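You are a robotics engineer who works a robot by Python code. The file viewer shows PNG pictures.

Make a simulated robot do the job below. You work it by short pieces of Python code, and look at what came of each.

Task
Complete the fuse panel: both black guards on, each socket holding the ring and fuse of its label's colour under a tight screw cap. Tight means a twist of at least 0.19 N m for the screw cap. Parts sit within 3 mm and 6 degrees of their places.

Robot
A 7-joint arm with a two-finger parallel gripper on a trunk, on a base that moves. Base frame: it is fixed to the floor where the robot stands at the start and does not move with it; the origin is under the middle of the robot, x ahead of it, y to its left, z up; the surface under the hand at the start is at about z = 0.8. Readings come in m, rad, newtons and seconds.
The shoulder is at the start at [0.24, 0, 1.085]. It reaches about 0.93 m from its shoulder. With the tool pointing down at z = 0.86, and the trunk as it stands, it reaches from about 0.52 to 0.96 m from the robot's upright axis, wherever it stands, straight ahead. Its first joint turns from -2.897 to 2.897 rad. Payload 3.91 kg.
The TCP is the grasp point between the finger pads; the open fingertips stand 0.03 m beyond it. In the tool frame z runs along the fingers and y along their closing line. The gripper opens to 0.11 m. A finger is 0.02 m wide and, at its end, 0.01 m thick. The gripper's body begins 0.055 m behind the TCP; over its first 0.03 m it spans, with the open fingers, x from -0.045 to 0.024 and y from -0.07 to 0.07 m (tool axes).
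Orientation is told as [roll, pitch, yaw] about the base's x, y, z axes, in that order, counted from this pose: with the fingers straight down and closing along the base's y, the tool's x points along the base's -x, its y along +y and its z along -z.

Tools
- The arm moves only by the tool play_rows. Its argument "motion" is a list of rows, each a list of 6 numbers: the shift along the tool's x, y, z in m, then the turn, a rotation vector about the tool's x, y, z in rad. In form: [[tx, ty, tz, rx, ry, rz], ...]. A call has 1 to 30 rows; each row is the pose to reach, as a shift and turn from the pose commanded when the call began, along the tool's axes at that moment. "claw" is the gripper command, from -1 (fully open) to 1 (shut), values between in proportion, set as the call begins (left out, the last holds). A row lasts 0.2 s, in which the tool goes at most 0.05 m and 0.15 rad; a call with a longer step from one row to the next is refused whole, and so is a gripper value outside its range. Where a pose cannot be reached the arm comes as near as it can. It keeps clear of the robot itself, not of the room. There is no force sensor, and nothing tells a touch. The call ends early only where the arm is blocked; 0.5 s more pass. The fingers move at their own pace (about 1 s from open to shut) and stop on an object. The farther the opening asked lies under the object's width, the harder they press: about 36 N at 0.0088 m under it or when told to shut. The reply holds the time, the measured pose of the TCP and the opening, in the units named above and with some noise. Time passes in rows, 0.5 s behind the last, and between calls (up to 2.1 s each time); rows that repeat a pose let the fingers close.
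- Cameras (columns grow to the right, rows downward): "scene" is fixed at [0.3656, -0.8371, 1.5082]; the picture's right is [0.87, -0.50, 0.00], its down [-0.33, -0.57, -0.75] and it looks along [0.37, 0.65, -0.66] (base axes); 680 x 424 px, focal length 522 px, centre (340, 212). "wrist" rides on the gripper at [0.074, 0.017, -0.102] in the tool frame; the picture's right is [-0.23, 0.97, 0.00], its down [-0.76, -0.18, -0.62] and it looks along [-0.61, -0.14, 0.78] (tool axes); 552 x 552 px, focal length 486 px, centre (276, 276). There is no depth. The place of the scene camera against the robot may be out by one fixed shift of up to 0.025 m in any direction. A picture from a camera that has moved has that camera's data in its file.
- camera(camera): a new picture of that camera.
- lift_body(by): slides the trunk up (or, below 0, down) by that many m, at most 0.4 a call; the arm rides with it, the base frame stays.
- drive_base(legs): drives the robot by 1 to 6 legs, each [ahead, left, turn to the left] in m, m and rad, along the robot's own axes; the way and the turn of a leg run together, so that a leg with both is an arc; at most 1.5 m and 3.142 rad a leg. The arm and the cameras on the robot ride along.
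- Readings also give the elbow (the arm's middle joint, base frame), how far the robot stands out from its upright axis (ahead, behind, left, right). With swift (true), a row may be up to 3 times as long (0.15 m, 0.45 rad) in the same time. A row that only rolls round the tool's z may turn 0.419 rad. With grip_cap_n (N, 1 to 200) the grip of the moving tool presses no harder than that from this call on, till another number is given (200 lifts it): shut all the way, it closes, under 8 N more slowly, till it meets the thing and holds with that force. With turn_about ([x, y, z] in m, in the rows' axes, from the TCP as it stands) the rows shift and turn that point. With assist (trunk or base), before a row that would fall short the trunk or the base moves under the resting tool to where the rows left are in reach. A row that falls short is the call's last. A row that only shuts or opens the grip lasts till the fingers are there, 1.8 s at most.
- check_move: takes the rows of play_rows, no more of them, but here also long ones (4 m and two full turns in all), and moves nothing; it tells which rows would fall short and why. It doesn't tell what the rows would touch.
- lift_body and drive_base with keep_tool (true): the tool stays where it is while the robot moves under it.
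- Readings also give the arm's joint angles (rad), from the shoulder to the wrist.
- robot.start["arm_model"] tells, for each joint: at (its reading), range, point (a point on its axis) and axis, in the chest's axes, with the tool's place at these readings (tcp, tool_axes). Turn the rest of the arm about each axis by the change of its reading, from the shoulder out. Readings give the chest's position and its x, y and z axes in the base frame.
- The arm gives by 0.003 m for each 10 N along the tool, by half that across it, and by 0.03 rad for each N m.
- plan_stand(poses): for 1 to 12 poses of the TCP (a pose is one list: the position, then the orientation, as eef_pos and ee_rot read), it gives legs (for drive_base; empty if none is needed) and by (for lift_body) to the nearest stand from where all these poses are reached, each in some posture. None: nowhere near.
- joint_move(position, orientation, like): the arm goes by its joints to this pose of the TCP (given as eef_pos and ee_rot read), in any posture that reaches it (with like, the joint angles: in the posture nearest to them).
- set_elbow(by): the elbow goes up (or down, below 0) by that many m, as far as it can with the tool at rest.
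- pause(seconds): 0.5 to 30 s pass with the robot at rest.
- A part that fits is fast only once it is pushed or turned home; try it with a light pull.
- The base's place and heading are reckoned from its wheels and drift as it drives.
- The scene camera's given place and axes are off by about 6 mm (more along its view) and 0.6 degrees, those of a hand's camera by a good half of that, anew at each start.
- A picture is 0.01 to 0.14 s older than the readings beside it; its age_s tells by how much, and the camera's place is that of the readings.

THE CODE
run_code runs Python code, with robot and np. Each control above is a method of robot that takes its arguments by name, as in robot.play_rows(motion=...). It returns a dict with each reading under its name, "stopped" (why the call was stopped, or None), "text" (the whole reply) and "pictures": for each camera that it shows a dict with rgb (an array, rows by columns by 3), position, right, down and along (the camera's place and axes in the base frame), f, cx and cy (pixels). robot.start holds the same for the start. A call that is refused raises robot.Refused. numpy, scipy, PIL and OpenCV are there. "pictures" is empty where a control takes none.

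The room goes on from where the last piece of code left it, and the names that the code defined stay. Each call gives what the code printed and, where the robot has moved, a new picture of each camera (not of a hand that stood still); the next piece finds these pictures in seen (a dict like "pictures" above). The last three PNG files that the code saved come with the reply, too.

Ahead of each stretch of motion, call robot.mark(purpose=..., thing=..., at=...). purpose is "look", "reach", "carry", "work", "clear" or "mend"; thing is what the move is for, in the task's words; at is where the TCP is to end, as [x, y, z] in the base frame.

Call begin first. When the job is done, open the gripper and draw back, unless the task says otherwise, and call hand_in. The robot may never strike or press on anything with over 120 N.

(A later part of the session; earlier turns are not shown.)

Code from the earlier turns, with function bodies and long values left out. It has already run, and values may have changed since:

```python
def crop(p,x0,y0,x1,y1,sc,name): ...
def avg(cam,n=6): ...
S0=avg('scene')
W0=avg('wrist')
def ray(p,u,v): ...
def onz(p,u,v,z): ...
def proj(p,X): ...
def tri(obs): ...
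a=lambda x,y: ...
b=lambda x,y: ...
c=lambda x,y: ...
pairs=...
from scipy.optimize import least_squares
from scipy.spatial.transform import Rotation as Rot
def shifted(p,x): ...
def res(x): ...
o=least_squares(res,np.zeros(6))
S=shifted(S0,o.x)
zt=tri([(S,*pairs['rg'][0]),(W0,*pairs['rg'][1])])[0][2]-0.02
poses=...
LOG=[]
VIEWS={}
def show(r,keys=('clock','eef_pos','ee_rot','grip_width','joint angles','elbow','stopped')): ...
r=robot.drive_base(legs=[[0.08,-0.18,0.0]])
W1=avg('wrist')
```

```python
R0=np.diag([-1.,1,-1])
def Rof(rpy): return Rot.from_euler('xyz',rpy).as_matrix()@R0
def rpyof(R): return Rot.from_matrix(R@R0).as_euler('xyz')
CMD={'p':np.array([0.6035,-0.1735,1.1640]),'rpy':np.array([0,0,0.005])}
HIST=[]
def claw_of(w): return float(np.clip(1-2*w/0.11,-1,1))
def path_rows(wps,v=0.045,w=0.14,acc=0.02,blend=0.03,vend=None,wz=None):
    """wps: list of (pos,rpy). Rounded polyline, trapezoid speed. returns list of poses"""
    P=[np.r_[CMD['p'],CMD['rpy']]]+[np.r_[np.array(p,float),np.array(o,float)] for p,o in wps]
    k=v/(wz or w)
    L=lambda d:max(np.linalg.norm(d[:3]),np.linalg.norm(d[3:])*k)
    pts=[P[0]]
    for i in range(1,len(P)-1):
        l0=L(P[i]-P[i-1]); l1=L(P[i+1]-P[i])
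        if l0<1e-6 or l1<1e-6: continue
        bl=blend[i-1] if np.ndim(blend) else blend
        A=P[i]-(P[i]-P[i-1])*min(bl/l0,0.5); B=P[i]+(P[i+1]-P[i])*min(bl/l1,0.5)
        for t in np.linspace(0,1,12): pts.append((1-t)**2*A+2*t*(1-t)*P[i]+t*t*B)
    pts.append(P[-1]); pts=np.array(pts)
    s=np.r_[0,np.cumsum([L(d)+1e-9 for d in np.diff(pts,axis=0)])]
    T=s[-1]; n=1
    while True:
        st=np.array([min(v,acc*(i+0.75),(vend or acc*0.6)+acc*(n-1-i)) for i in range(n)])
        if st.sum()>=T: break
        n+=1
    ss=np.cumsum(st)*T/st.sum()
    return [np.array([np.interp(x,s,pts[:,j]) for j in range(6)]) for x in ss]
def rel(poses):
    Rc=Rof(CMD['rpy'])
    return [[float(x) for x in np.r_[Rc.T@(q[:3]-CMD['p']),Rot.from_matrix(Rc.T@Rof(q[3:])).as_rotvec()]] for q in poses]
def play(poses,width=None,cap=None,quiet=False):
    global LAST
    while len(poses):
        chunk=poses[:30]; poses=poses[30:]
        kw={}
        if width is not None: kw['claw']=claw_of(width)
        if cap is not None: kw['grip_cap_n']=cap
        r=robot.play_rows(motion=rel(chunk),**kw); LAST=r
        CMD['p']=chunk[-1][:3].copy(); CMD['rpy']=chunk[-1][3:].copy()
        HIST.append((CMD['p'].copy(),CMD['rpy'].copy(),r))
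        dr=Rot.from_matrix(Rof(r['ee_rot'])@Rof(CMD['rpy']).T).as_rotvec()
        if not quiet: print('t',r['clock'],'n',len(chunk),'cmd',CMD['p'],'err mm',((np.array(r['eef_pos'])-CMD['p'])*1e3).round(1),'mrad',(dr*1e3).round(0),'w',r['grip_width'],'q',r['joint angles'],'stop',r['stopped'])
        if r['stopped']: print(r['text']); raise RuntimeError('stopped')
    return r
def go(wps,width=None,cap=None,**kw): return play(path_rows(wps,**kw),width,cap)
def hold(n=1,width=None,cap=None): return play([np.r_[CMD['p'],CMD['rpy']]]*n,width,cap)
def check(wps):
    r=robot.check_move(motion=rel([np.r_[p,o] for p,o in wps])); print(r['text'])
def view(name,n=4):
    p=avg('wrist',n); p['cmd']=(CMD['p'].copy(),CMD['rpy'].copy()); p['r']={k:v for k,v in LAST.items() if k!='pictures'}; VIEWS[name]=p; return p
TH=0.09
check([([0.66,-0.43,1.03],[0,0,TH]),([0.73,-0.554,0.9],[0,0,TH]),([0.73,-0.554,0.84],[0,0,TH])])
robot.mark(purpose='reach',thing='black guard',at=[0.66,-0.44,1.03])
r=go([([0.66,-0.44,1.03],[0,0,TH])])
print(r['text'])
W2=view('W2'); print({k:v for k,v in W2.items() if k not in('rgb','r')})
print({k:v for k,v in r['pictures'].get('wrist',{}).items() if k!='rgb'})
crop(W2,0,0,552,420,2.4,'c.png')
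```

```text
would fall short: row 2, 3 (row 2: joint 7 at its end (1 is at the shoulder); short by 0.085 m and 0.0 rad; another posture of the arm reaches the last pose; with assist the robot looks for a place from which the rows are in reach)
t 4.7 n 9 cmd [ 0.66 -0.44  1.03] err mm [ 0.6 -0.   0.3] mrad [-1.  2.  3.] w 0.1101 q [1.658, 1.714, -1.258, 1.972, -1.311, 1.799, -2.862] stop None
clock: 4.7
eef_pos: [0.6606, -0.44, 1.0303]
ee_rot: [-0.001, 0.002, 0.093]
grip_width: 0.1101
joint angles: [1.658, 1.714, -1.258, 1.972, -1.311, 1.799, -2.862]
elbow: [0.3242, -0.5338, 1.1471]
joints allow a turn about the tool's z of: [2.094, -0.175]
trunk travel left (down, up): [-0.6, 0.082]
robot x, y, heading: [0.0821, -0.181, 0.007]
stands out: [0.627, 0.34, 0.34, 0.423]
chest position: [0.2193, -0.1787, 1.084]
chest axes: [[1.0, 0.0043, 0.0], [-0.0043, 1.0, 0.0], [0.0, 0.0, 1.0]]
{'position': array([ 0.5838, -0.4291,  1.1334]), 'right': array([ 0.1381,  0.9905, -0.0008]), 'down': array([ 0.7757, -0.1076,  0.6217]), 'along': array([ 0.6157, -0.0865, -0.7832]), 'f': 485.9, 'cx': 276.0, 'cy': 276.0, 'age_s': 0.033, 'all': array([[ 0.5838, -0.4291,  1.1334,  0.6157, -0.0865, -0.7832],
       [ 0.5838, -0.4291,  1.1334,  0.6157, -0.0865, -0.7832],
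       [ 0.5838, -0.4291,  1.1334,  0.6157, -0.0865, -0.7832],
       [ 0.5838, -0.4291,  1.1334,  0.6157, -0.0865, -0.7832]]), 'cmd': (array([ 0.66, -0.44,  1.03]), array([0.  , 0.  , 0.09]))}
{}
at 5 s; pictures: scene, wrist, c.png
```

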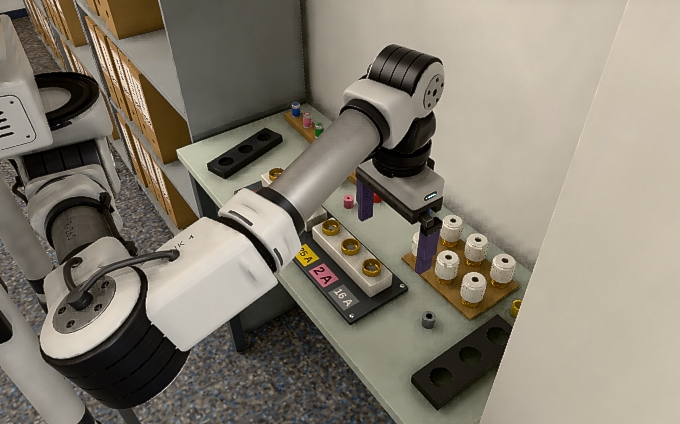

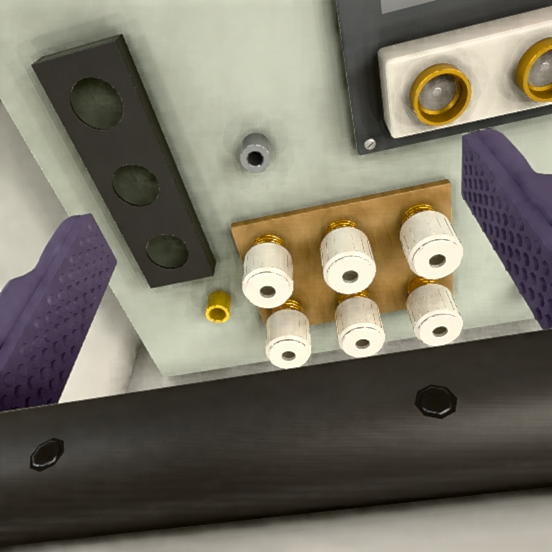

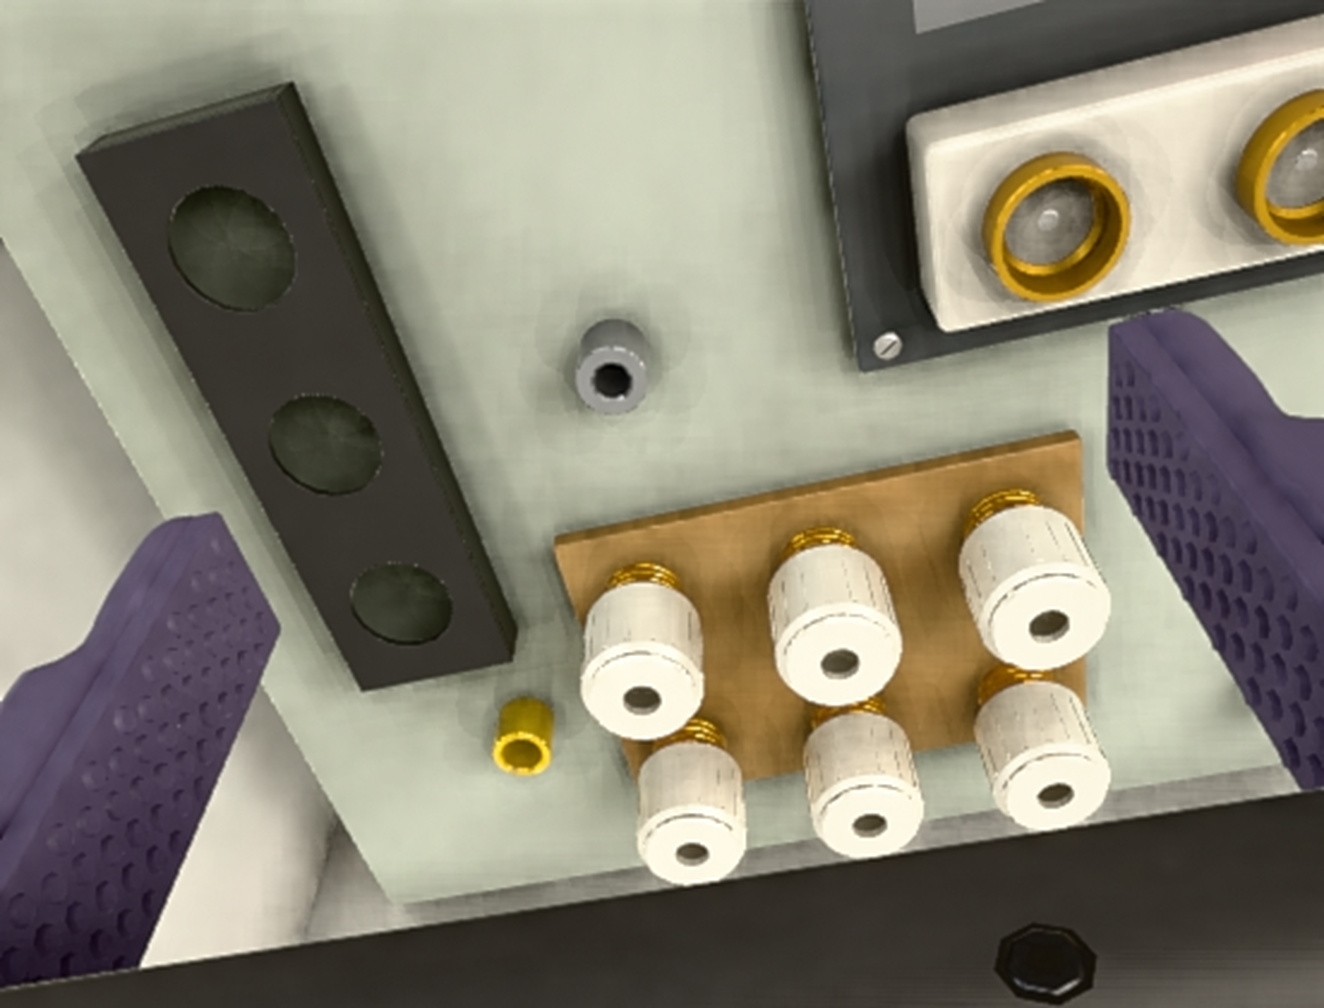

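```python
AM=robot.start['arm_model']
def fk(q,chest=np.array([0.2187,-0.1787,1.085]),hd=0.0043):
    R=np.eye(3);t=np.zeros(3);pts=[]
    for i in range(7):
        ax=np.array(AM['axis'][i]);ax/=np.linalg.norm(ax);p=np.array(AM['point'][i])
        pts.append(R@p+t)
        Ri=Rot.from_rotvec(ax*(q[i]-AM['at'][i])).as_matrix()
        t=t+R@(p-Ri@p);R=R@Ri
    C=Rot.from_euler('z',hd).as_matrix()
    return C@(R@np.array(AM['tcp'])+t)+chest, C@R@np.array(AM['tool_axes']).T, [C@x+chest for x in pts]
q=LAST['joint angles']; p,R,pts=fk(q); print(p,rpyof(R),pts[3])
RG=np.array(AM['range'])
def ik(p,rpy,q0,ez=None):
    Rt=Rof(rpy)
    def f(q):
        P,R,pts=fk(q)
        r=list((P-p)*1e3)+list(Rot.from_matrix(R@Rt.T).as_rotvec()*300)
        r+=[(pts[3][2]-ez)*100] if ez else list((q-q0)*0.05)
        return r
    o=least_squares(f,q0); return o.x,o.cost,fk(o.x)[2][3]
for nm,p in [('g2',[0.73,-0.554,0.84]),('ry',[0.8565,-0.52,0.845]),('s6',[0.683,-0.354,0.88]),('s1',[0.656,-0.042,0.88]),('fb',[0.81,0.18,0.87])]:
    q0=np.array(q)
    for ez in (1.1,1.2,1.25,1.3,1.35):
        q0,cst,el=ik(np.array(p),[0,0,TH],q0,ez); print(nm,ez,q0.round(2),round(cst,2),el)
d=lambda x,y:(x/2.4-.5,y/2.4-.5)
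T=Rot.from_euler('z',-0.0875).as_matrix()
for n,uv in [('tblBR',(400,905)),('tblR',(0,240)),('tblB',(1280,768))]: print(n,T@onz(W2,*d(*uv),0.803))
for uv in [(337,820),(305,940)]:
    o_,d_=ray(W2,*d(*uv)); print('corner',T@o_,T@d_,(T@d_)[1]/(T@d_)[0])
for uv in [(630,0),(480,424),a(680,10),a(681,90),a(703,10),a(710,100)]:
    o_,d_=ray(S,*uv); print('scene',uv,T@o_,(T@d_)[1]/(T@d_)[0])
for n,uv in [('a',(232,248)),('b',(326,444)),('c',(401,604)),('k1',(77,156)),('k2',(279,100)),('k3',(511,660)),('k4',(364,691))]: print(n,T@onz(W2,*d(*uv),0.82))
crop(W2,60,280,260,420,6,'c.png')
crop(S0,250,0,340,140,7,'a.png')
```

```text
[ 0.6599 -0.4402  1.0318] [-0.0005  0.0016  0.091 ] [ 0.3227 -0.5346  1.1471]
g2 1.1 [ 1.52  1.63 -1.73  1.57 -1.51  1.41 -3.18] 0.0 [ 0.3729 -0.5356  1.1   ]
g2 1.2 [ 1.41  1.94 -2.09  1.57 -1.15  1.09 -3.27] 0.0 [ 0.4061 -0.5099  1.2   ]
g2 1.25 [ 1.26  2.12 -2.38  1.57 -0.85  0.9  -3.41] 0.0 [ 0.4425 -0.4754  1.25  ]
g2 1.3 [ 0.74  2.29 -3.14  1.57  0.    0.71 -3.97] 0.16 [ 0.5365 -0.3772  1.2944]
g2 1.35 [ 0.74  2.29 -3.14  1.58  0.    0.71 -3.97] 15.36 [ 0.5362 -0.377   1.2948]
ry 1.1 [ 1.15  1.63 -1.76  1.18 -1.44  1.42 -3.21] 0.0 [ 0.4994 -0.4913  1.1   ]
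ry 1.2 [ 0.96  1.97 -2.4   1.18 -0.79  1.07 -3.39] 0.0 [ 0.5364 -0.4433  1.2   ]
ry 1.25 [ 0.57  2.1  -3.14  1.18  0.    0.93 -3.8 ] 0.75 [ 0.5954 -0.3541  1.2379]
ry 1.3 [ 0.57  2.11 -3.14  1.18  0.    0.92 -3.8 ] 19.12 [ 0.5951 -0.3539  1.2386]
ry 1.35 [ 0.57  2.11 -3.14  1.19  0.    0.92 -3.8 ] 62.11 [ 0.5948 -0.3537  1.2394]
s6 1.1 [ 1.53  1.61 -1.59  2.15 -1.55  1.53 -2.61] 0.0 [ 0.3707 -0.5359  1.1   ]
s6 1.2 [ 1.49  1.92 -1.77  2.15 -1.38  1.23 -2.64] 0.0 [ 0.3805 -0.5156  1.2   ]
s6 1.25 [ 1.45  2.08 -1.87  2.15 -1.27  1.07 -2.68] 0.0 [ 0.392  -0.4917  1.25  ]
s6 1.3 [ 1.36  2.25 -2.03  2.15 -1.12  0.89 -2.77] 0.0 [ 0.41   -0.4545  1.3   ]
s6 1.35 [ 1.17  2.46 -2.3   2.15 -0.84  0.68 -2.97] 0.0 [ 0.4398 -0.3926  1.35  ]
s1 1.1 [ 0.76  1.61 -1.59  2.28 -1.55  1.53 -1.71] 0.0 [ 0.6043 -0.3997  1.1   ]
s1 1.2 [ 0.73  1.91 -1.73  2.28 -1.41  1.23 -1.73] 0.0 [ 0.5963 -0.3797  1.2   ]
s1 1.25 [ 0.7   2.07 -1.82  2.28 -1.32  1.07 -1.77] 0.0 [ 0.5868 -0.3564  1.25  ]
s1 1.3 [ 0.63  2.25 -1.95  2.28 -1.2   0.9  -1.84] 0.0 [ 0.5724 -0.3206  1.3   ]
s1 1.35 [ 0.48  2.45 -2.16  2.28 -0.98  0.69 -1.99] 0.0 [ 0.5495 -0.264   1.35  ]
fb 1.1 [ 0.04  1.62 -1.66  1.34 -1.5   1.49 -1.93] 0.0 [ 0.6794 -0.1564  1.1   ]
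fb 1.2 [-0.07  1.95 -2.13  1.34 -1.03  1.17 -2.04] 0.0 [ 0.6572 -0.1231  1.2   ]
fb 1.25 [-0.26  2.12 -2.52  1.34 -0.64  0.99 -2.22] 0.0 [ 0.6239 -0.0761  1.25  ]
fb 1.3 [-0.63  2.23 -3.14  1.34  0.    0.88 -2.6 ] 2.87 [0.5668 0.0027 1.2762]
fb 1.35 [-0.63  2.23 -3.14  1.34  0.    0.88 -2.6 ] 27.15 [0.5665 0.0025 1.2767]
tblBR [ 0.9042 -0.6787  0.803 ]
tblR [ 0.6099 -0.6852  0.803 ]
tblB [ 0.9038 -0.3153  0.803 ]
corner [ 0.5441 -0.4785  1.1334] [ 0.6164 -0.4168 -0.6681] -0.6761872800437376
corner [ 0.5441 -0.4785  1.1334] [ 0.6691 -0.4485 -0.5925] -0.6703297138800911
scene (630, 0) [ 0.2692 -0.8651  1.4922] 0.49154188131700544
scene (480, 424) [ 0.2692 -0.8651  1.4922] 0.48592402867896983
scene (305.5, 81.5) [ 0.2692 -0.8651  1.4922] 1.6622325031876937
scene (305.7, 97.5) [ 0.2692 -0.8651  1.4922] 1.6673167472650243
scene (310.1, 81.5) [ 0.2692 -0.8651  1.4922] 1.6267400425008094
scene (311.5, 99.5) [ 0.2692 -0.8651  1.4922] 1.6222492068944094
a [ 0.6223 -0.6152  0.82  ]
b [ 0.6824 -0.614   0.82  ]
c [ 0.7427 -0.6133  0.82  ]
k1 [ 0.5919 -0.6433  0.82  ]
k2 [ 0.5912 -0.5875  0.82  ]
k3 [ 0.7733 -0.5851  0.82  ]
k4 [ 0.775  -0.6394  0.82  ]
at 5 s; pictures: c.png, a.png
```

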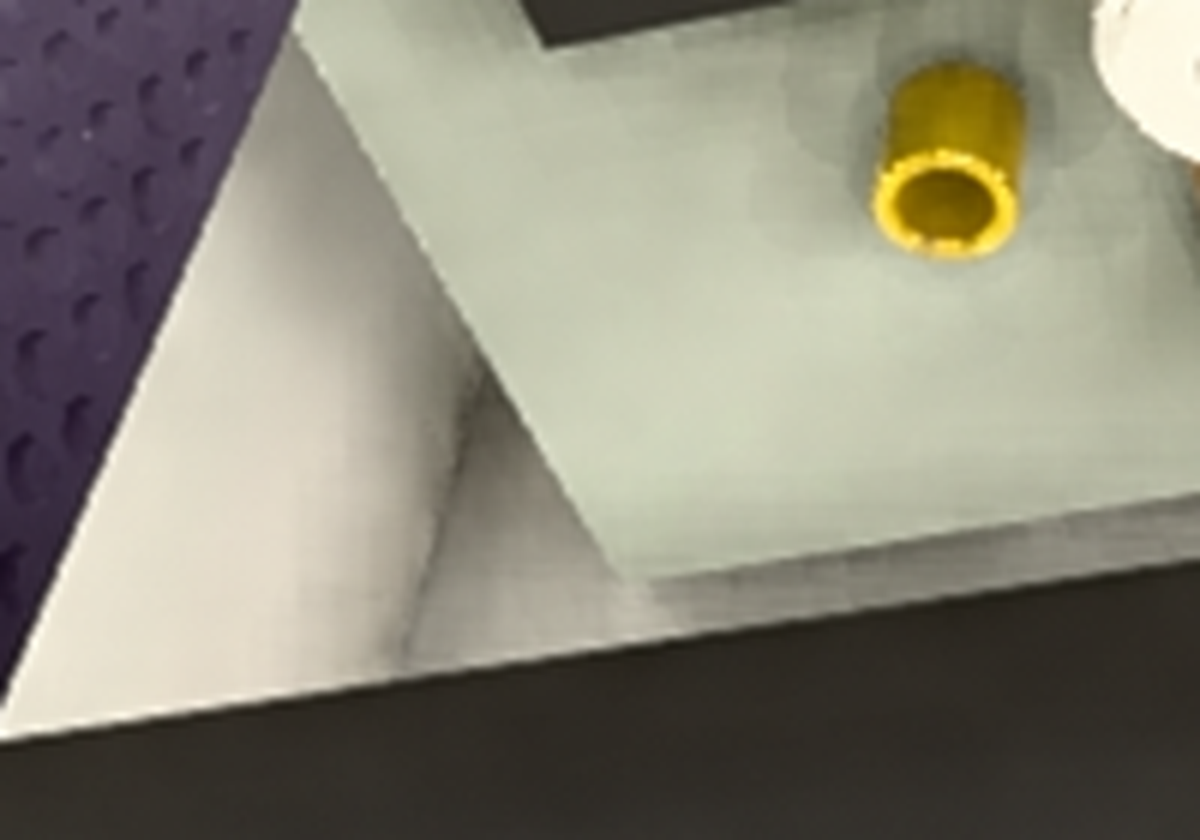

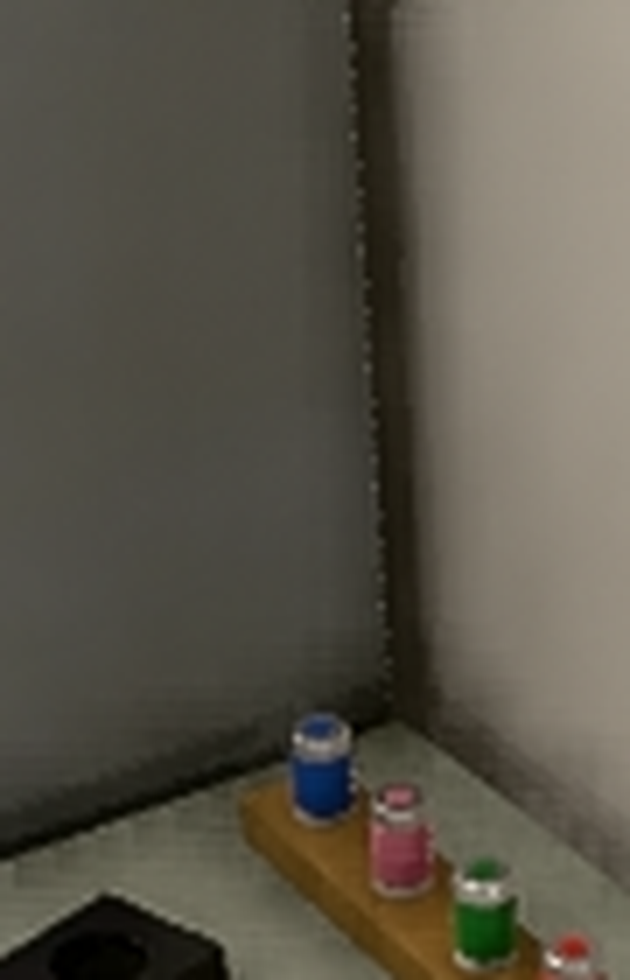

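```python
lib=r'''
import numpy as np, cv2
from scipy.ndimage import map_coordinates, gaussian_filter
from scipy.optimize import least_squares
from scipy.spatial.transform import Rotation as Rot
from PIL import Image
def camRt(p): 
    R=np.array([p['right'],p['down'],p['along']]).T
    U,_,V=np.linalg.svd(R); return U@V,np.array(p['position'],float)
def mkcam(p,R,t):
    q=dict(p); q['position']=t; q['right'],q['down'],q['along']=R.T; return q
def proj(p,X):
    X=np.asarray(X,float)-p['position']; z=X@p['along']
    return np.stack([p['cx']+p['f']*(X@p['right'])/z,p['cy']+p['f']*(X@p['down'])/z],-1)
def circ(x,y,z,r,n=48,a0=0,a1=2*np.pi):
    t=a0+(a1-a0)*(np.arange(n)+.5)/n
    return np.c_[x+r*np.cos(t),y+r*np.sin(t),np.full(n,z)],np.c_[-np.sin(t),np.cos(t),np.zeros(n)]
def seg(A,B,n=12,m=0.1):
    t=np.linspace(m,1-m,n)[:,None]; A=np.array(A);B=np.array(B)
    return A+(B-A)*t,np.tile((B-A)/np.linalg.norm(B-A),(n,1))
def cat(L): return np.vstack([l[0] for l in L]),np.vstack([l[1] for l in L])
def rect(x,y,z,th,a,b,na=12,nb=12):
    c,s=np.cos(th),np.sin(th)
    K=[np.array([x+c*i*a/2-s*j*b/2,y+s*i*a/2+c*j*b/2,z]) for i,j in((-1,-1),(1,-1),(1,1),(-1,1))]
    return cat([seg(K[i],K[(i+1)%4],(na,nb)[i%2]) for i in range(4)])
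def edges(p,X,Tn,rad=3.,mask=None,minG=6.,off=0.5):
    """nearest strong colour edge along the normal. pixel centres at integer+off"""
    if '_im' not in p: p['_im']=p['rgb'].astype(np.float32)
    im=p['_im']
    uv=proj(p,X); t=proj(p,X+Tn*1e-4)-uv; t/=np.linalg.norm(t,axis=1)[:,None]+1e-12; n=np.c_[-t[:,1],t[:,0]]
    s=np.arange(-rad-1.5,rad+1.51,0.25); prof=0
    for dt in(-0.7,0,0.7):
        Q=uv[:,None,:]+s[None,:,None]*n[:,None,:]+dt*t[:,None,:]-off
        prof=prof+np.stack([map_coordinates(im[...,c],[Q[...,1],Q[...,0]],order=1,mode='nearest') for c in range(3)],-1)/3
    g=np.linalg.norm(gaussian_filter(prof,(0,2.4,0),order=(0,1,0)),axis=2)*4
    wgt=np.exp(-0.5*(s/(rad*0.8))**2)
    pk=np.zeros_like(g,bool); pk[:,1:-1]=(g[:,1:-1]>=g[:,:-2])&(g[:,1:-1]>g[:,2:]); pk&=(abs(s)<=rad)[None]
    sc=g*wgt*pk; i=sc.argmax(1).clip(1,len(s)-2); k=np.arange(len(i))
    y0,y1,y2=g[k,i-1],g[k,i],g[k,i+1]; dd=0.5*(y0-y2)/(y0-2*y1+y2-1e-9)
    e=uv+(s[i]+0.25*dd.clip(-1,1))[:,None]*n
    H,W=im.shape[:2]
    ok=(sc.max(1)>0)&(y1>minG)&(uv[:,0]>3)&(uv[:,0]<W-3)&(uv[:,1]>3)&(uv[:,1]<H-3)&((X-p['position'])@p['along']>0.02)
    if mask is not None: ok&=~mask[uv[:,1].astype(int).clip(0,H-1),uv[:,0].astype(int).clip(0,W-1)]
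    return e,n,ok
def handmask(p):
    im=cv2.GaussianBlur(p['rgb'],(0,0),1.2); h=cv2.cvtColor(im,cv2.COLOR_RGB2HSV).astype(int)
    m=((h[...,0]>122)&(h[...,0]<152)&(h[...,1]>40)).astype(np.uint8)
    m=cv2.morphologyEx(m,cv2.MORPH_OPEN,np.ones((7,7))); m=cv2.morphologyEx(m,cv2.MORPH_CLOSE,np.ones((9,9)))
    Y,X=np.mgrid[:552,:552]; m|=(Y>411-X*81/552).astype(np.uint8)
    return cv2.dilate(m,np.ones((9,9)))>0
def overlay(p,curves,box,sc,name,dots=None,off=0.5,gam=1.0):
    x0,y0,x1,y1=[int(v) for v in box]
    src=p['rgb'] if gam==1 else (255*(p['rgb']/255.)**gam).astype(np.uint8)
    im=np.array(Image.fromarray(src).crop((x0,y0,x1,y1)).resize((int((x1-x0)*sc),int((y1-y0)*sc)),Image.BICUBIC))
    cols=[(255,0,255),(0,255,255),(255,60,0),(0,255,0),(0,80,255)]
    for j,X in enumerate(curves):
        for u in proj(p,X):
            q=(u-off+.5-[x0,y0])*sc-.5
            if np.all(np.abs(q)<1e4): cv2.circle(im,(int(q[0]*8),int(q[1]*8)),10,cols[j%5],-1,cv2.LINE_AA,3)
    Image.fromarray(im).save(name); return im
'''
open('lib.py','w').write(lib); exec(lib)
VIEWS['W0']=W0
e=lambda x,y:(x/2.4,y/2.4); c2=lambda x,y:(x/2.2,y/2.2)
PTS={'s1':{'W0':c2(574,398),'W1':e(1101,113)},'s2':{'W0':c2(446,437),'W1':e(921,173)},'s3':{'W0':c2(324,474),'W1':e(751,229)},
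's5':{'W0':c2(70,550),'W1':e(406,344)},'s6':{'W1':e(263,392),'W2':e(1058,232)},
'rg':{'W0':c2(563,584),'W1':e(990,410)},'rp':{'W0':c2(416,591),'W1':e(805,421)},'rr':{'W0':c2(428,677),'W1':e(792,542)},'rb':{'W0':c2(327,770),'W1':e(641,674)},
'rgrey':{'W1':e(73,488),'W2':e(611,380)},'c1':{'W1':e(367,630),'W2':e(1048,623)},'c4':{'W1':e(436,744),'W2':e(1055,794)},'c5':{'W1':e(322,773),'W2':e(869,824)},'scr':{'W1':e(252,456),'W2':e(887,346)},'fy':{'W0':c2(561,701),'W1':e(982,561)}}
for k,o_ in PTS.items(): print(k,*tri([(VIEWS[n],*uv) for n,uv in o_.items()]))
for n,uv in [('lab 10A',c2(469,217)),('',c2(571,187)),('',c2(593,257)),('',c2(494,290))]: print(n,onz(W0,*uv,0.808))
for n,uv in [('lab 16A',e(138,190)),('',e(243,151)),('',e(287,231)),('',e(185,269)),('lab 25A',e(427,78)),('',e(547,36)),('',e(580,127)),('',e(465,170))]: print(n,onz(W1,*uv,0.808))
crop(W2,370,30,552,160,7,'c.png')
```

```text
s1 [ 0.6516 -0.0402  0.8634] [0.0008, 0.0008]
s2 [ 0.6575 -0.0983  0.8626] [0.0009, 0.0009]
s3 [ 0.6633 -0.1567  0.862 ] [0.0009, 0.0009]
s5 [ 0.6753 -0.287   0.8625] [0.0015, 0.0015]
s6 [ 0.6867 -0.3495  0.8543] [0.0008, 0.0008]
rg [ 0.7643 -0.0754  0.8367] [0.0006, 0.0006]
rp [ 0.7518 -0.149   0.8373] [0.0011, 0.0011]
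rr [ 0.8091 -0.1629  0.8366] [0.0005, 0.0005]
rb [ 0.866  -0.2446  0.8367] [0.001, 0.001]
rgrey [ 0.722  -0.4634  0.8245] [0.0012, 0.0012]
c1 [ 0.7943 -0.3479  0.8663] [0.0003, 0.0003]
c4 [ 0.8636 -0.3413  0.8668] [0.0003, 0.0003]
c5 [ 0.8694 -0.4007  0.8666] [0.0004, 0.0004]
scr [ 0.7274 -0.3847  0.8164] [0.0002, 0.0002]
fy [ 0.814  -0.0882  0.8687] [0.0009, 0.0009]
lab 10A [ 0.5858 -0.0714  0.808 ]
 [ 0.5837 -0.0262  0.808 ]
 [ 0.6146 -0.0242  0.808 ]
 [ 0.619  -0.0704  0.808 ]
lab 16A [ 0.6159 -0.3816  0.808 ]
 [ 0.6118 -0.3364  0.808 ]
 [ 0.6429 -0.3327  0.808 ]
 [ 0.6478 -0.3785  0.808 ]
lab 25A [ 0.6035 -0.2608  0.808 ]
 [ 0.6    -0.2148  0.808 ]
 [ 0.6317 -0.2114  0.808 ]
 [ 0.6367 -0.2577  0.808 ]
at 5 s; pictures: c.png
```

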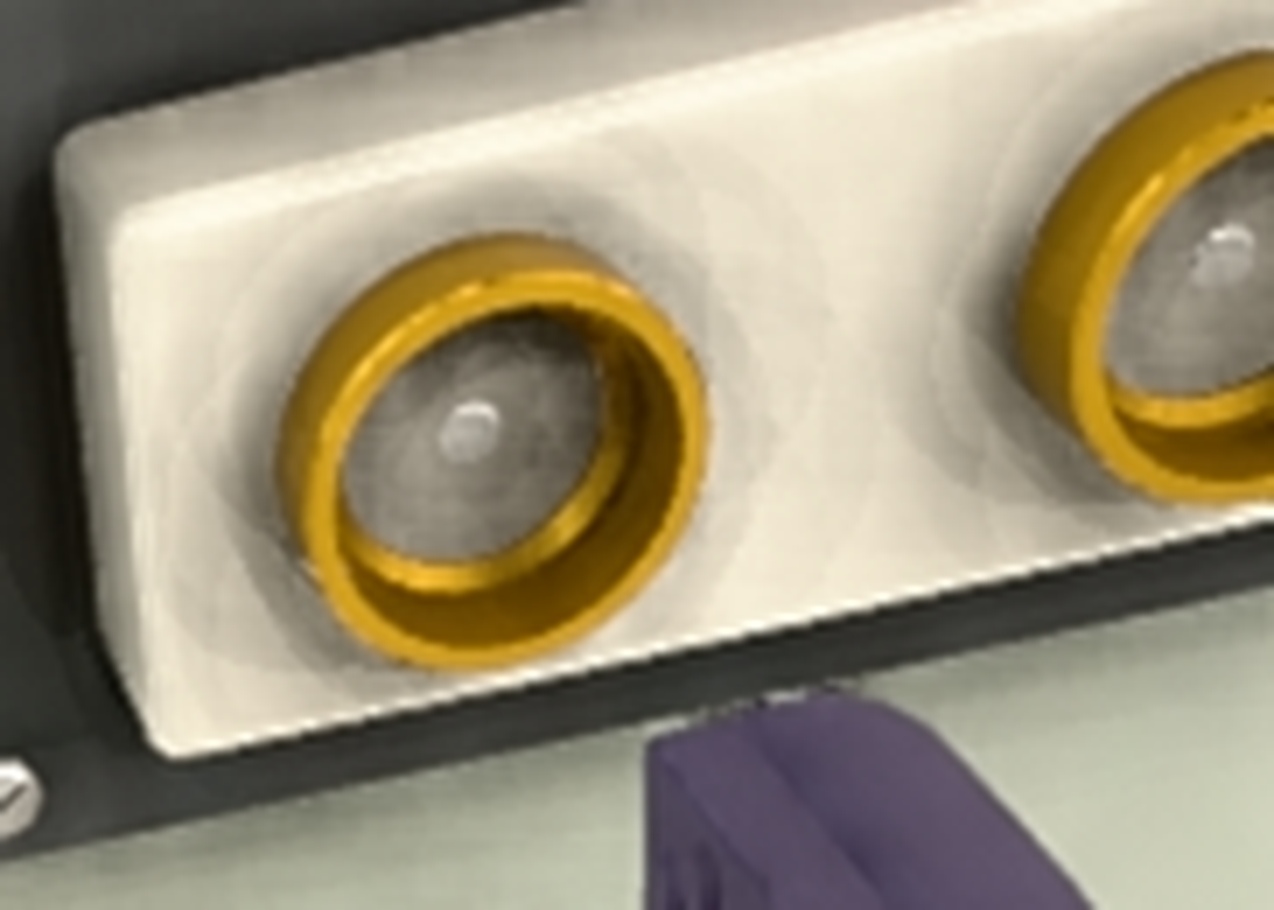

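```python
Ti=T.T
g2c=Ti@np.array([0.683,-0.614,0.82]); print(g2c)
yaw=0.0875+0.016-np.pi
wps=[([0.715,-0.525,0.985],[0,0,yaw+0.35]),([g2c[0],g2c[1],0.905],[0,0,yaw])]
rr=robot.check_move(motion=rel([np.r_[0.69,-0.48,1.0,0,0,-1.4]]+[np.r_[p,o] for p,o in wps])); print(rr['text'])
if 'short' not in rr['text'] or 'none' in rr['text'].lower():
    robot.mark(purpose='reach',thing='black guard',at=[float(g2c[0]),float(g2c[1]),0.905])
    go(wps,width=0.082,w=0.148)
    W3=view('W3'); crop(W3,0,0,552,420,2.4,'c.png')
```

```text
[ 0.734 -0.552  0.82 ]
every row is in reach
t 9.8 n 24 cmd [ 0.734 -0.552  0.905] err mm [-1.6 -0.6 -0.7] mrad [ 4.  0. -2.] w 0.0821 q [1.515, 1.777, -1.719, 1.569, -1.358, 1.428, -0.073] stop None
at 10 s; pictures: scene, wrist, c.png
```

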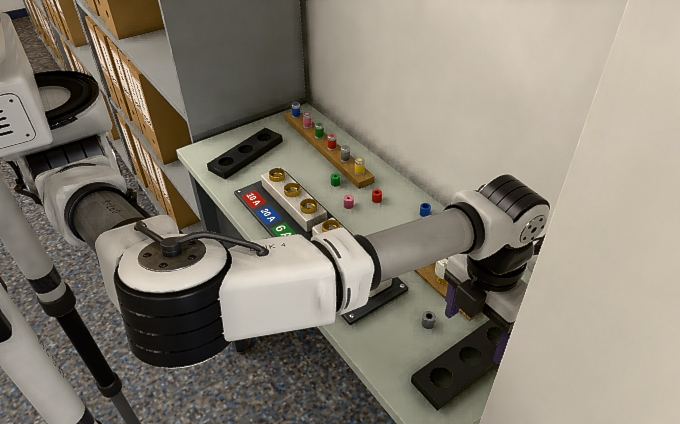

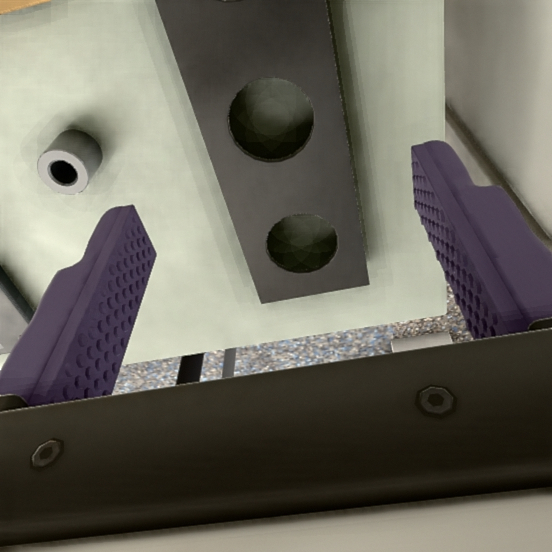

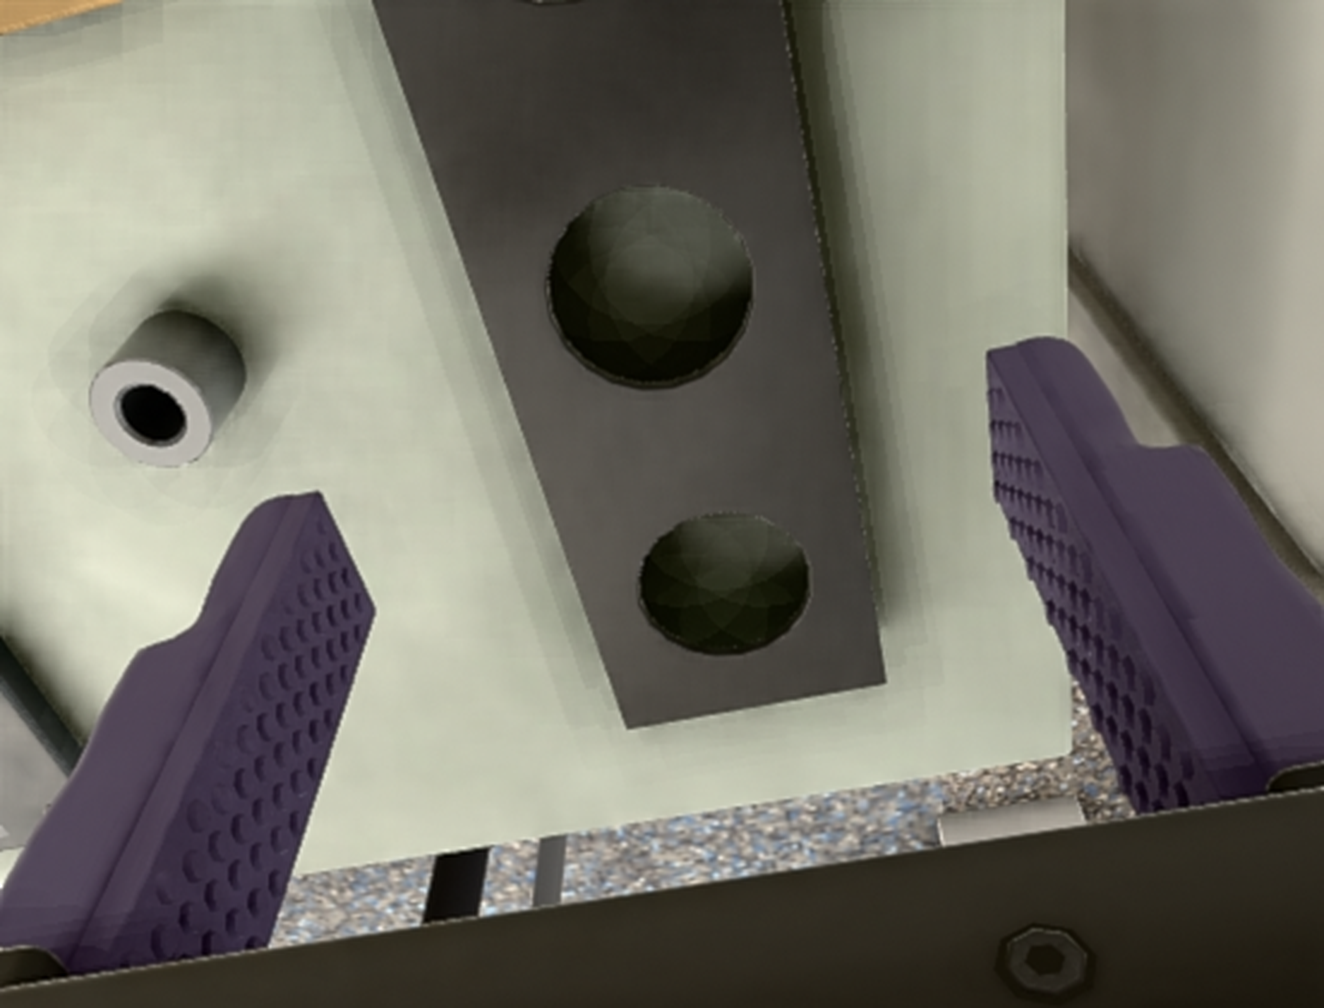

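```python
W1['r']={k:v for k,v in LOG[0].items() if k!='pictures'}; W1['cmd']=(np.array([0.6035,-0.1735,1.1640]),np.array([0,0,0.005]))
W0['r']={k:v for k,v in robot.start.items() if k!='pictures'}
for n in('W1','W2','W3'):
    p=VIEWS[n]; Rc,tc=camRt(p); r=p['r']
    for nm,(P,R) in dict(eef=(np.array(r['eef_pos']),Rof(r['ee_rot'])),fk=fk(r['joint angles'])[:2],cmd=(p['cmd'][0],Rof(p['cmd'][1]))).items():
        print(n,nm,R.T@(tc-P),Rot.from_matrix(R.T@Rc).as_rotvec())
    print(r['chest position'],r['trunk travel left (down, up)'])
```

```text
W1 eef [ 0.0769  0.0171 -0.105 ] [-0.4793 -0.6015  1.723 ]
W1 fk [ 0.0758  0.0175 -0.1043] [-0.4786 -0.5994  1.7223]
W1 cmd [ 0.0758  0.0174 -0.1039] [-0.4783 -0.6026  1.7235]
[0.2181, -0.1787, 1.0852] [-0.6, 0.082]
W2 eef [ 0.0757  0.0179 -0.103 ] [-0.4782 -0.603   1.7259]
W2 fk [ 0.0749  0.0179 -0.1015] [-0.478  -0.6024  1.7239]
W2 cmd [ 0.0749  0.0177 -0.1034] [-0.4764 -0.6014  1.723 ]
[0.2193, -0.1787, 1.084] [-0.6, 0.082]
W3 eef [ 0.073   0.0169 -0.104 ] [-0.4801 -0.6067  1.7244]
W3 fk [ 0.073   0.0166 -0.1045] [-0.479  -0.6049  1.7232]
W3 cmd [ 0.0713  0.0179 -0.1032] [-0.4768 -0.6107  1.7247]
[0.2195, -0.1784, 1.0861] [-0.6, 0.082]
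at 10 s; pictures: none, as the robot has not moved
```

```python
lib2=r'''
PAR={}   # name -> [value, prior mean, sigma]
def addp(**kw):
    for k,(v,s) in kw.items(): PAR[k]=[float(v),float(v),float(s)]
def val(): return {k:v[0] for k,v in PAR.items()}
HE_R=Rot.from_rotvec([-0.4787,-0.6025,1.7235]).as_matrix(); HE_t=np.array([0.0745,0.0173,-0.1035])
def v3(P,pre): return np.array([P[pre+'0'],P[pre+'1'],P[pre+'2']])
def he(P): return Rot.from_rotvec(v3(P,'her')).as_matrix()@HE_R, HE_t+v3(P,'het')
def priorpose(p):
    r=p['r']; Rc,tc=camRt(p)
    Rb=Rc@HE_R.T; pb=tc-Rb@HE_t
    Re=Rof(r['ee_rot']); pe=np.array(r['eef_pos'])
    if 'cmd' not in p: return (pb+pe)/2,Rb
    pf,Rf,_=fk(r['joint angles'])
    return WP[0]*pb+WP[1]*pe+WP[2]*pf, Rot.from_matrix([Rb,Re,Rf]).mean(weights=WR).as_matrix()
WP=[0.25,0.3,0.45]; WR=[0.3,0.2,0.5]
def addview(n,items,st=0.0006,sr=0.001,finger=None):
    p=VIEWS[n]; p['items']=items; p['prior']=priorpose(p); p['mask']=handmask(p); p['finger']=finger
    for i in range(3):
        if n+'t%d'%i not in PAR: addp(**{n+'t%d'%i:(0,st),n+'r%d'%i:(0,sr)})
def tool(n,P=None):
    P=P or val(); t,R=VIEWS[n]['prior']
    return t+v3(P,n+'t'),Rot.from_rotvec(v3(P,n+'r')).as_matrix()@R
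def cam(n,P=None):
    P=P or val(); t,R=tool(n,P); Rh,th=he(P); p=VIEWS[n]
    Rc=R@Rh
    return dict(rgb=p['rgb'],f=p['f']*(1+P['df']),cx=p['cx'],cy=p['cy'],position=t+R@th,right=Rc[:,0],down=Rc[:,1],along=Rc[:,2])
def sockxy(P,i,du=0):
    v=(P['gap']/2+P['pitch']*(2-i)) if i<3 else -(P['gap']/2+P['pitch']*(i-3))
    c,s=np.cos(P['th']),np.sin(P['th'])
    return P['px']+c*du-s*v,P['py']+s*du+c*v
def geom(P,it,n=None):
    k,a=it.split(':')
    if k=='sock':
        x,y=sockxy(P,int(a)); return cat([circ(x,y,P['zc'],P['Ri'],40)])
    if k=='socko':
        x,y=sockxy(P,int(a)); c=VIEWS[n]['position']; b=np.arctan2(y-c[1],x-c[0])
        return circ(x,y,P['zc'],P['Ro'],20,b-1.3,b+1.3)
    if k=='lab':
        x,y=sockxy(P,int(a),P['ul']); return rect(x,y,P['zl'],P['th'],P['la'],P['lb'],8,10)
    if k=='ring':
        x,y=P['rx_'+a],P['ry_'+a]; return cat([circ(x,y,P['zr'],P['Rr'],28),circ(x,y,P['zr'],P['rh_'+a],16)])
    if k=='guard':
        x,y,t=P['gx'+a],P['gy'+a],P['gt'+a]
        return cat([rect(x,y,P['zg'],t,P['gL'],P['gW'],20,10)]+[circ(x+j*P['pitch']*np.cos(t),y+j*P['pitch']*np.sin(t),P['zg'],P['gR'],24) for j in(-1,0,1)])
    if k=='cap': return circ(P['cx'+a],P['cy'+a],P['zcap'],P['Rwin'],20)
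    if k=='fuse': return circ(P['fx_'+a],P['fy_'+a],P['zf'],P['Rdot'],16)
    return GEOM[k](P,a,n)
GEOM={}
def fingerpts(P,w):
    h=w/2+P['fy']
    return np.array([[P['fxh'],-h,P['fz']],[-P['fxh'],-h,P['fz']],[P['fxh'],h,P['fz']],[-P['fxh'],h,P['fz']]])
def toolcam(P,p):
    Rh,th=he(P); return dict(rgb=p['rgb'],f=p['f']*(1+P['df']),cx=p['cx'],cy=p['cy'],position=th,right=Rh[:,0],down=Rh[:,1],along=Rh[:,2])
def solve(views,free=None,rads=(5,3,2,1.5),sig=0.6,verbose=True):
    class Tr(dict):
        def __getitem__(s,k): s.used.add(k); return dict.__getitem__(s,k)
    for rad in rads:
        P=val(); blocks=[]
        for n in views:
            p=VIEWS[n]; c=cam(n,P); c['_im']=p['rgb'].astype(np.float32)
            for it in p['items']:
                X,Tn=geom(P,it,n); e,nn,ok=edges(c,X,Tn,rad,p['mask'])
                if ok.sum()>=4: blocks.append((n,it,e[ok],nn[ok],ok))
            if p.get('finger') is not None: blocks.append((n,'finger',None,None,None))
        def bres(b,P,c=None):
            n,it,e,nn,ok=b
            if it=='finger':
                p=VIEWS[n]; return ((proj(toolcam(P,p),fingerpts(P,p['r']['grip_width']))-p['finger'])/0.7).ravel()
            return ((proj(c or cam(n,P),geom(P,it,n)[0][ok])-e)*nn).sum(1)/sig
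        deps=[]
        for b in blocks:
            t=Tr(P); t.used=set(); bres(b,t); deps.append([k for k in t.used if free is None or free(k)])
        keys=sorted(set(sum(deps,[]))); ix={k:i for i,k in enumerate(keys)}
        for itn in range(3):
            P=val(); H=np.diag([1/PAR[k][2]**2 for k in keys]); g=np.array([(PAR[k][0]-PAR[k][1])/PAR[k][2]**2 for k in keys]); st={}
            cams={n:cam(n,P) for n in views}; camd={}
            for b,dp in zip(blocks,deps):
                r=bres(b,P,cams[b[0]]); J=np.zeros((len(r),len(dp)))
                for j,k in enumerate(dp):
                    P[k]+=1e-6
                    if k.startswith(('he','df',b[0]+'t',b[0]+'r')):
                        if (b[0],k) not in camd: camd[b[0],k]=cam(b[0],P)
                        c=camd[b[0],k]
                    else: c=cams[b[0]]
                    J[:,j]=(bres(b,P,c)-r)/1e-6; P[k]-=1e-6
                w=1/(1+(r/(max(rad/2.5,0.6)/sig))**2) if b[1]!='finger' else np.ones(len(r))
                I=[ix[k] for k in dp]
                H[np.ix_(I,I)]+=J.T@(J*w[:,None]); g[I]+=J.T@(w*r); st.setdefault(b[0],[]).append(r*sig)
            dx=-np.linalg.solve(H,g)
            for k in keys: PAR[k][0]+=dx[ix[k]]
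    sd=np.sqrt(np.diag(np.linalg.inv(H))); global SD; SD=dict(zip(keys,sd))
    if verbose:
        for n in views:
            r=np.concatenate(st[n]); P=val(); print(n,'n',len(r),'med',np.median(abs(r)).round(2),'dt',(v3(P,n+'t')*1e3).round(2),'dr',(v3(P,n+'r')*1e3).round(1))
def report(*keys):
    print('  '.join('%s=%.2f±%.2f'%(k,PAR[k][0]*1e3,SD.get(k,0)*1e3) for k in keys))
def ov(n,box=(0,0,552,420),sc=2.4,name='c.png',extra=[],items=None,gam=1.0):
    P=val(); return overlay(cam(n,P),[geom(P,it,n)[0] for it in (VIEWS[n]['items'] if items is None else items)]+extra,box,sc,name,gam=gam)
'''
open('lib2.py','w').write(lib2); exec(lib2)
for i in range(3): addp(**{'het%d'%i:(0,0.004),'her%d'%i:(0,0.007)})
addp(df=(0,0.0003),fy=(0,0.001),fz=(0.03,0.0005),fxh=(0.01,0.001))
addp(px=(0.6725,0.01),py=(-0.1945,0.01),th=(0.088,0.05),gap=(0.074,0.01),pitch=(0.06,0.003),zc=(0.854,0.01),Ri=(0.0135,0.003),Ro=(0.0165,0.003),ul=(-0.057,0.01),zl=(0.809,0.01),la=(0.032,0.005),lb=(0.046,0.005))
addp(zr=(0.8245,0.01),Rr=(0.0098,0.002),zg=(0.82,0.01),gL=(0.183,0.01),gW=(0.055,0.01),gR=(0.017,0.003),zcap=(0.8665,0.01),Rwin=(0.006,0.002),zf=(0.856,0.01),Rdot=(0.0045,0.002))
for nm,vn,uv,rh in [('green','W1',e(990,410),.0034),('pink','W1',e(805,421),.0034),('red','W1',e(792,542),.0044),('blue','W1',e(641,674),.0064),('grey','W2',e(611,380),.0054),('yellow','W2',e(521,753),.0074)]:
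    X=onz(VIEWS[vn],*uv,0.8245); addp(**{'rx_'+nm:(X[0],.01),'ry_'+nm:(X[1],.01),'rh_'+nm:(rh,.001)})
for i,uv in enumerate([(1048,623),(840,662),(641,699),(1055,794),(869,824),(692,853)]):
    X=onz(W2,*e(*uv),0.8665); addp(**{'cx%d'%i:(X[0],.01),'cy%d'%i:(X[1],.01)})
addp(gx2=(g2c[0],.01),gy2=(g2c[1],.01),gt2=(0.1035,.05))
X=onz(W1,*e(982,561),0.856); X0=onz(W0,*c2(561,701),0.856); print('W0->W1 offset',X-X0, onz(W1,*e(751,229),0.854)-onz(W0,*c2(324,474),0.854))
off01=X-X0
for nm,uv in dict(yellow=(561,701),grey=(663,679),red=(766,659),green=(875,636),pink=(986,613),blue=(1101,589)).items():
    X=onz(W0,*c2(*uv),0.856)+off01; addp(**{'fx_'+nm:(X[0],.01),'fy_'+nm:(X[1],.01)})
X=onz(W0,*c2(929,275),0.82)+off01; X1=onz(W0,*c2(866,155),0.82)+off01
addp(gx1=(X[0],.01),gy1=(X[1],.01),gt1=(np.arctan2(*(X-X1)[[1,0]]),.05))
L=lambda k,a:[k+':'+str(i) for i in a]
addview('W0',L('sock',[0,1,2])+L('socko',[0,1,2])+L('lab',[0,1,2,3])+L('ring',['green','pink','red','blue'])+['guard:1']+L('fuse',['yellow','grey','red','green','pink','blue']))
for i in (0,1): PAR['W0t%d'%i]=[off01[i],0,0.01]
PAR['W0r2'][2]=0.01
addview('W1',L('sock',range(6))+L('socko',range(6))+L('lab',[2,3,4,5])+L('ring',['green','pink','red','blue','grey'])+L('cap',[0,3,4])+L('fuse',['yellow']),finger=np.array([e(219,513),e(280,632),e(1109,325),e(1109,474)]))
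addview('W2',L('sock',[4,5])+L('socko',[4,5])+L('ring',['grey','yellow'])+L('cap',range(6))+['guard:2'])
addview('W3',['ring:grey','guard:2'],finger=np.array([e(320,491),e(376,610),e(987,351),e(995,495)]))
print(proj(toolcam(val(),W3),fingerpts(val(),0.0821)),W3['finger'])
ov('W1',name='a.png'); ov('W2',name='b.png'); ov('W3',name='c.png')
```

```text
W0->W1 offset [-0.0003  0.0062  0.    ] [0.0003 0.0041 0.    ]
[[140.8237 200.1035]
 [164.2952 250.8678]
 [406.7512 143.2349]
 [410.8162 202.3955]] [[133.3333 204.5833]
 [156.6667 254.1667]
 [411.25   146.25  ]
 [414.5833 206.25  ]]
at 10 s; pictures: a.png, b.png, c.png
```

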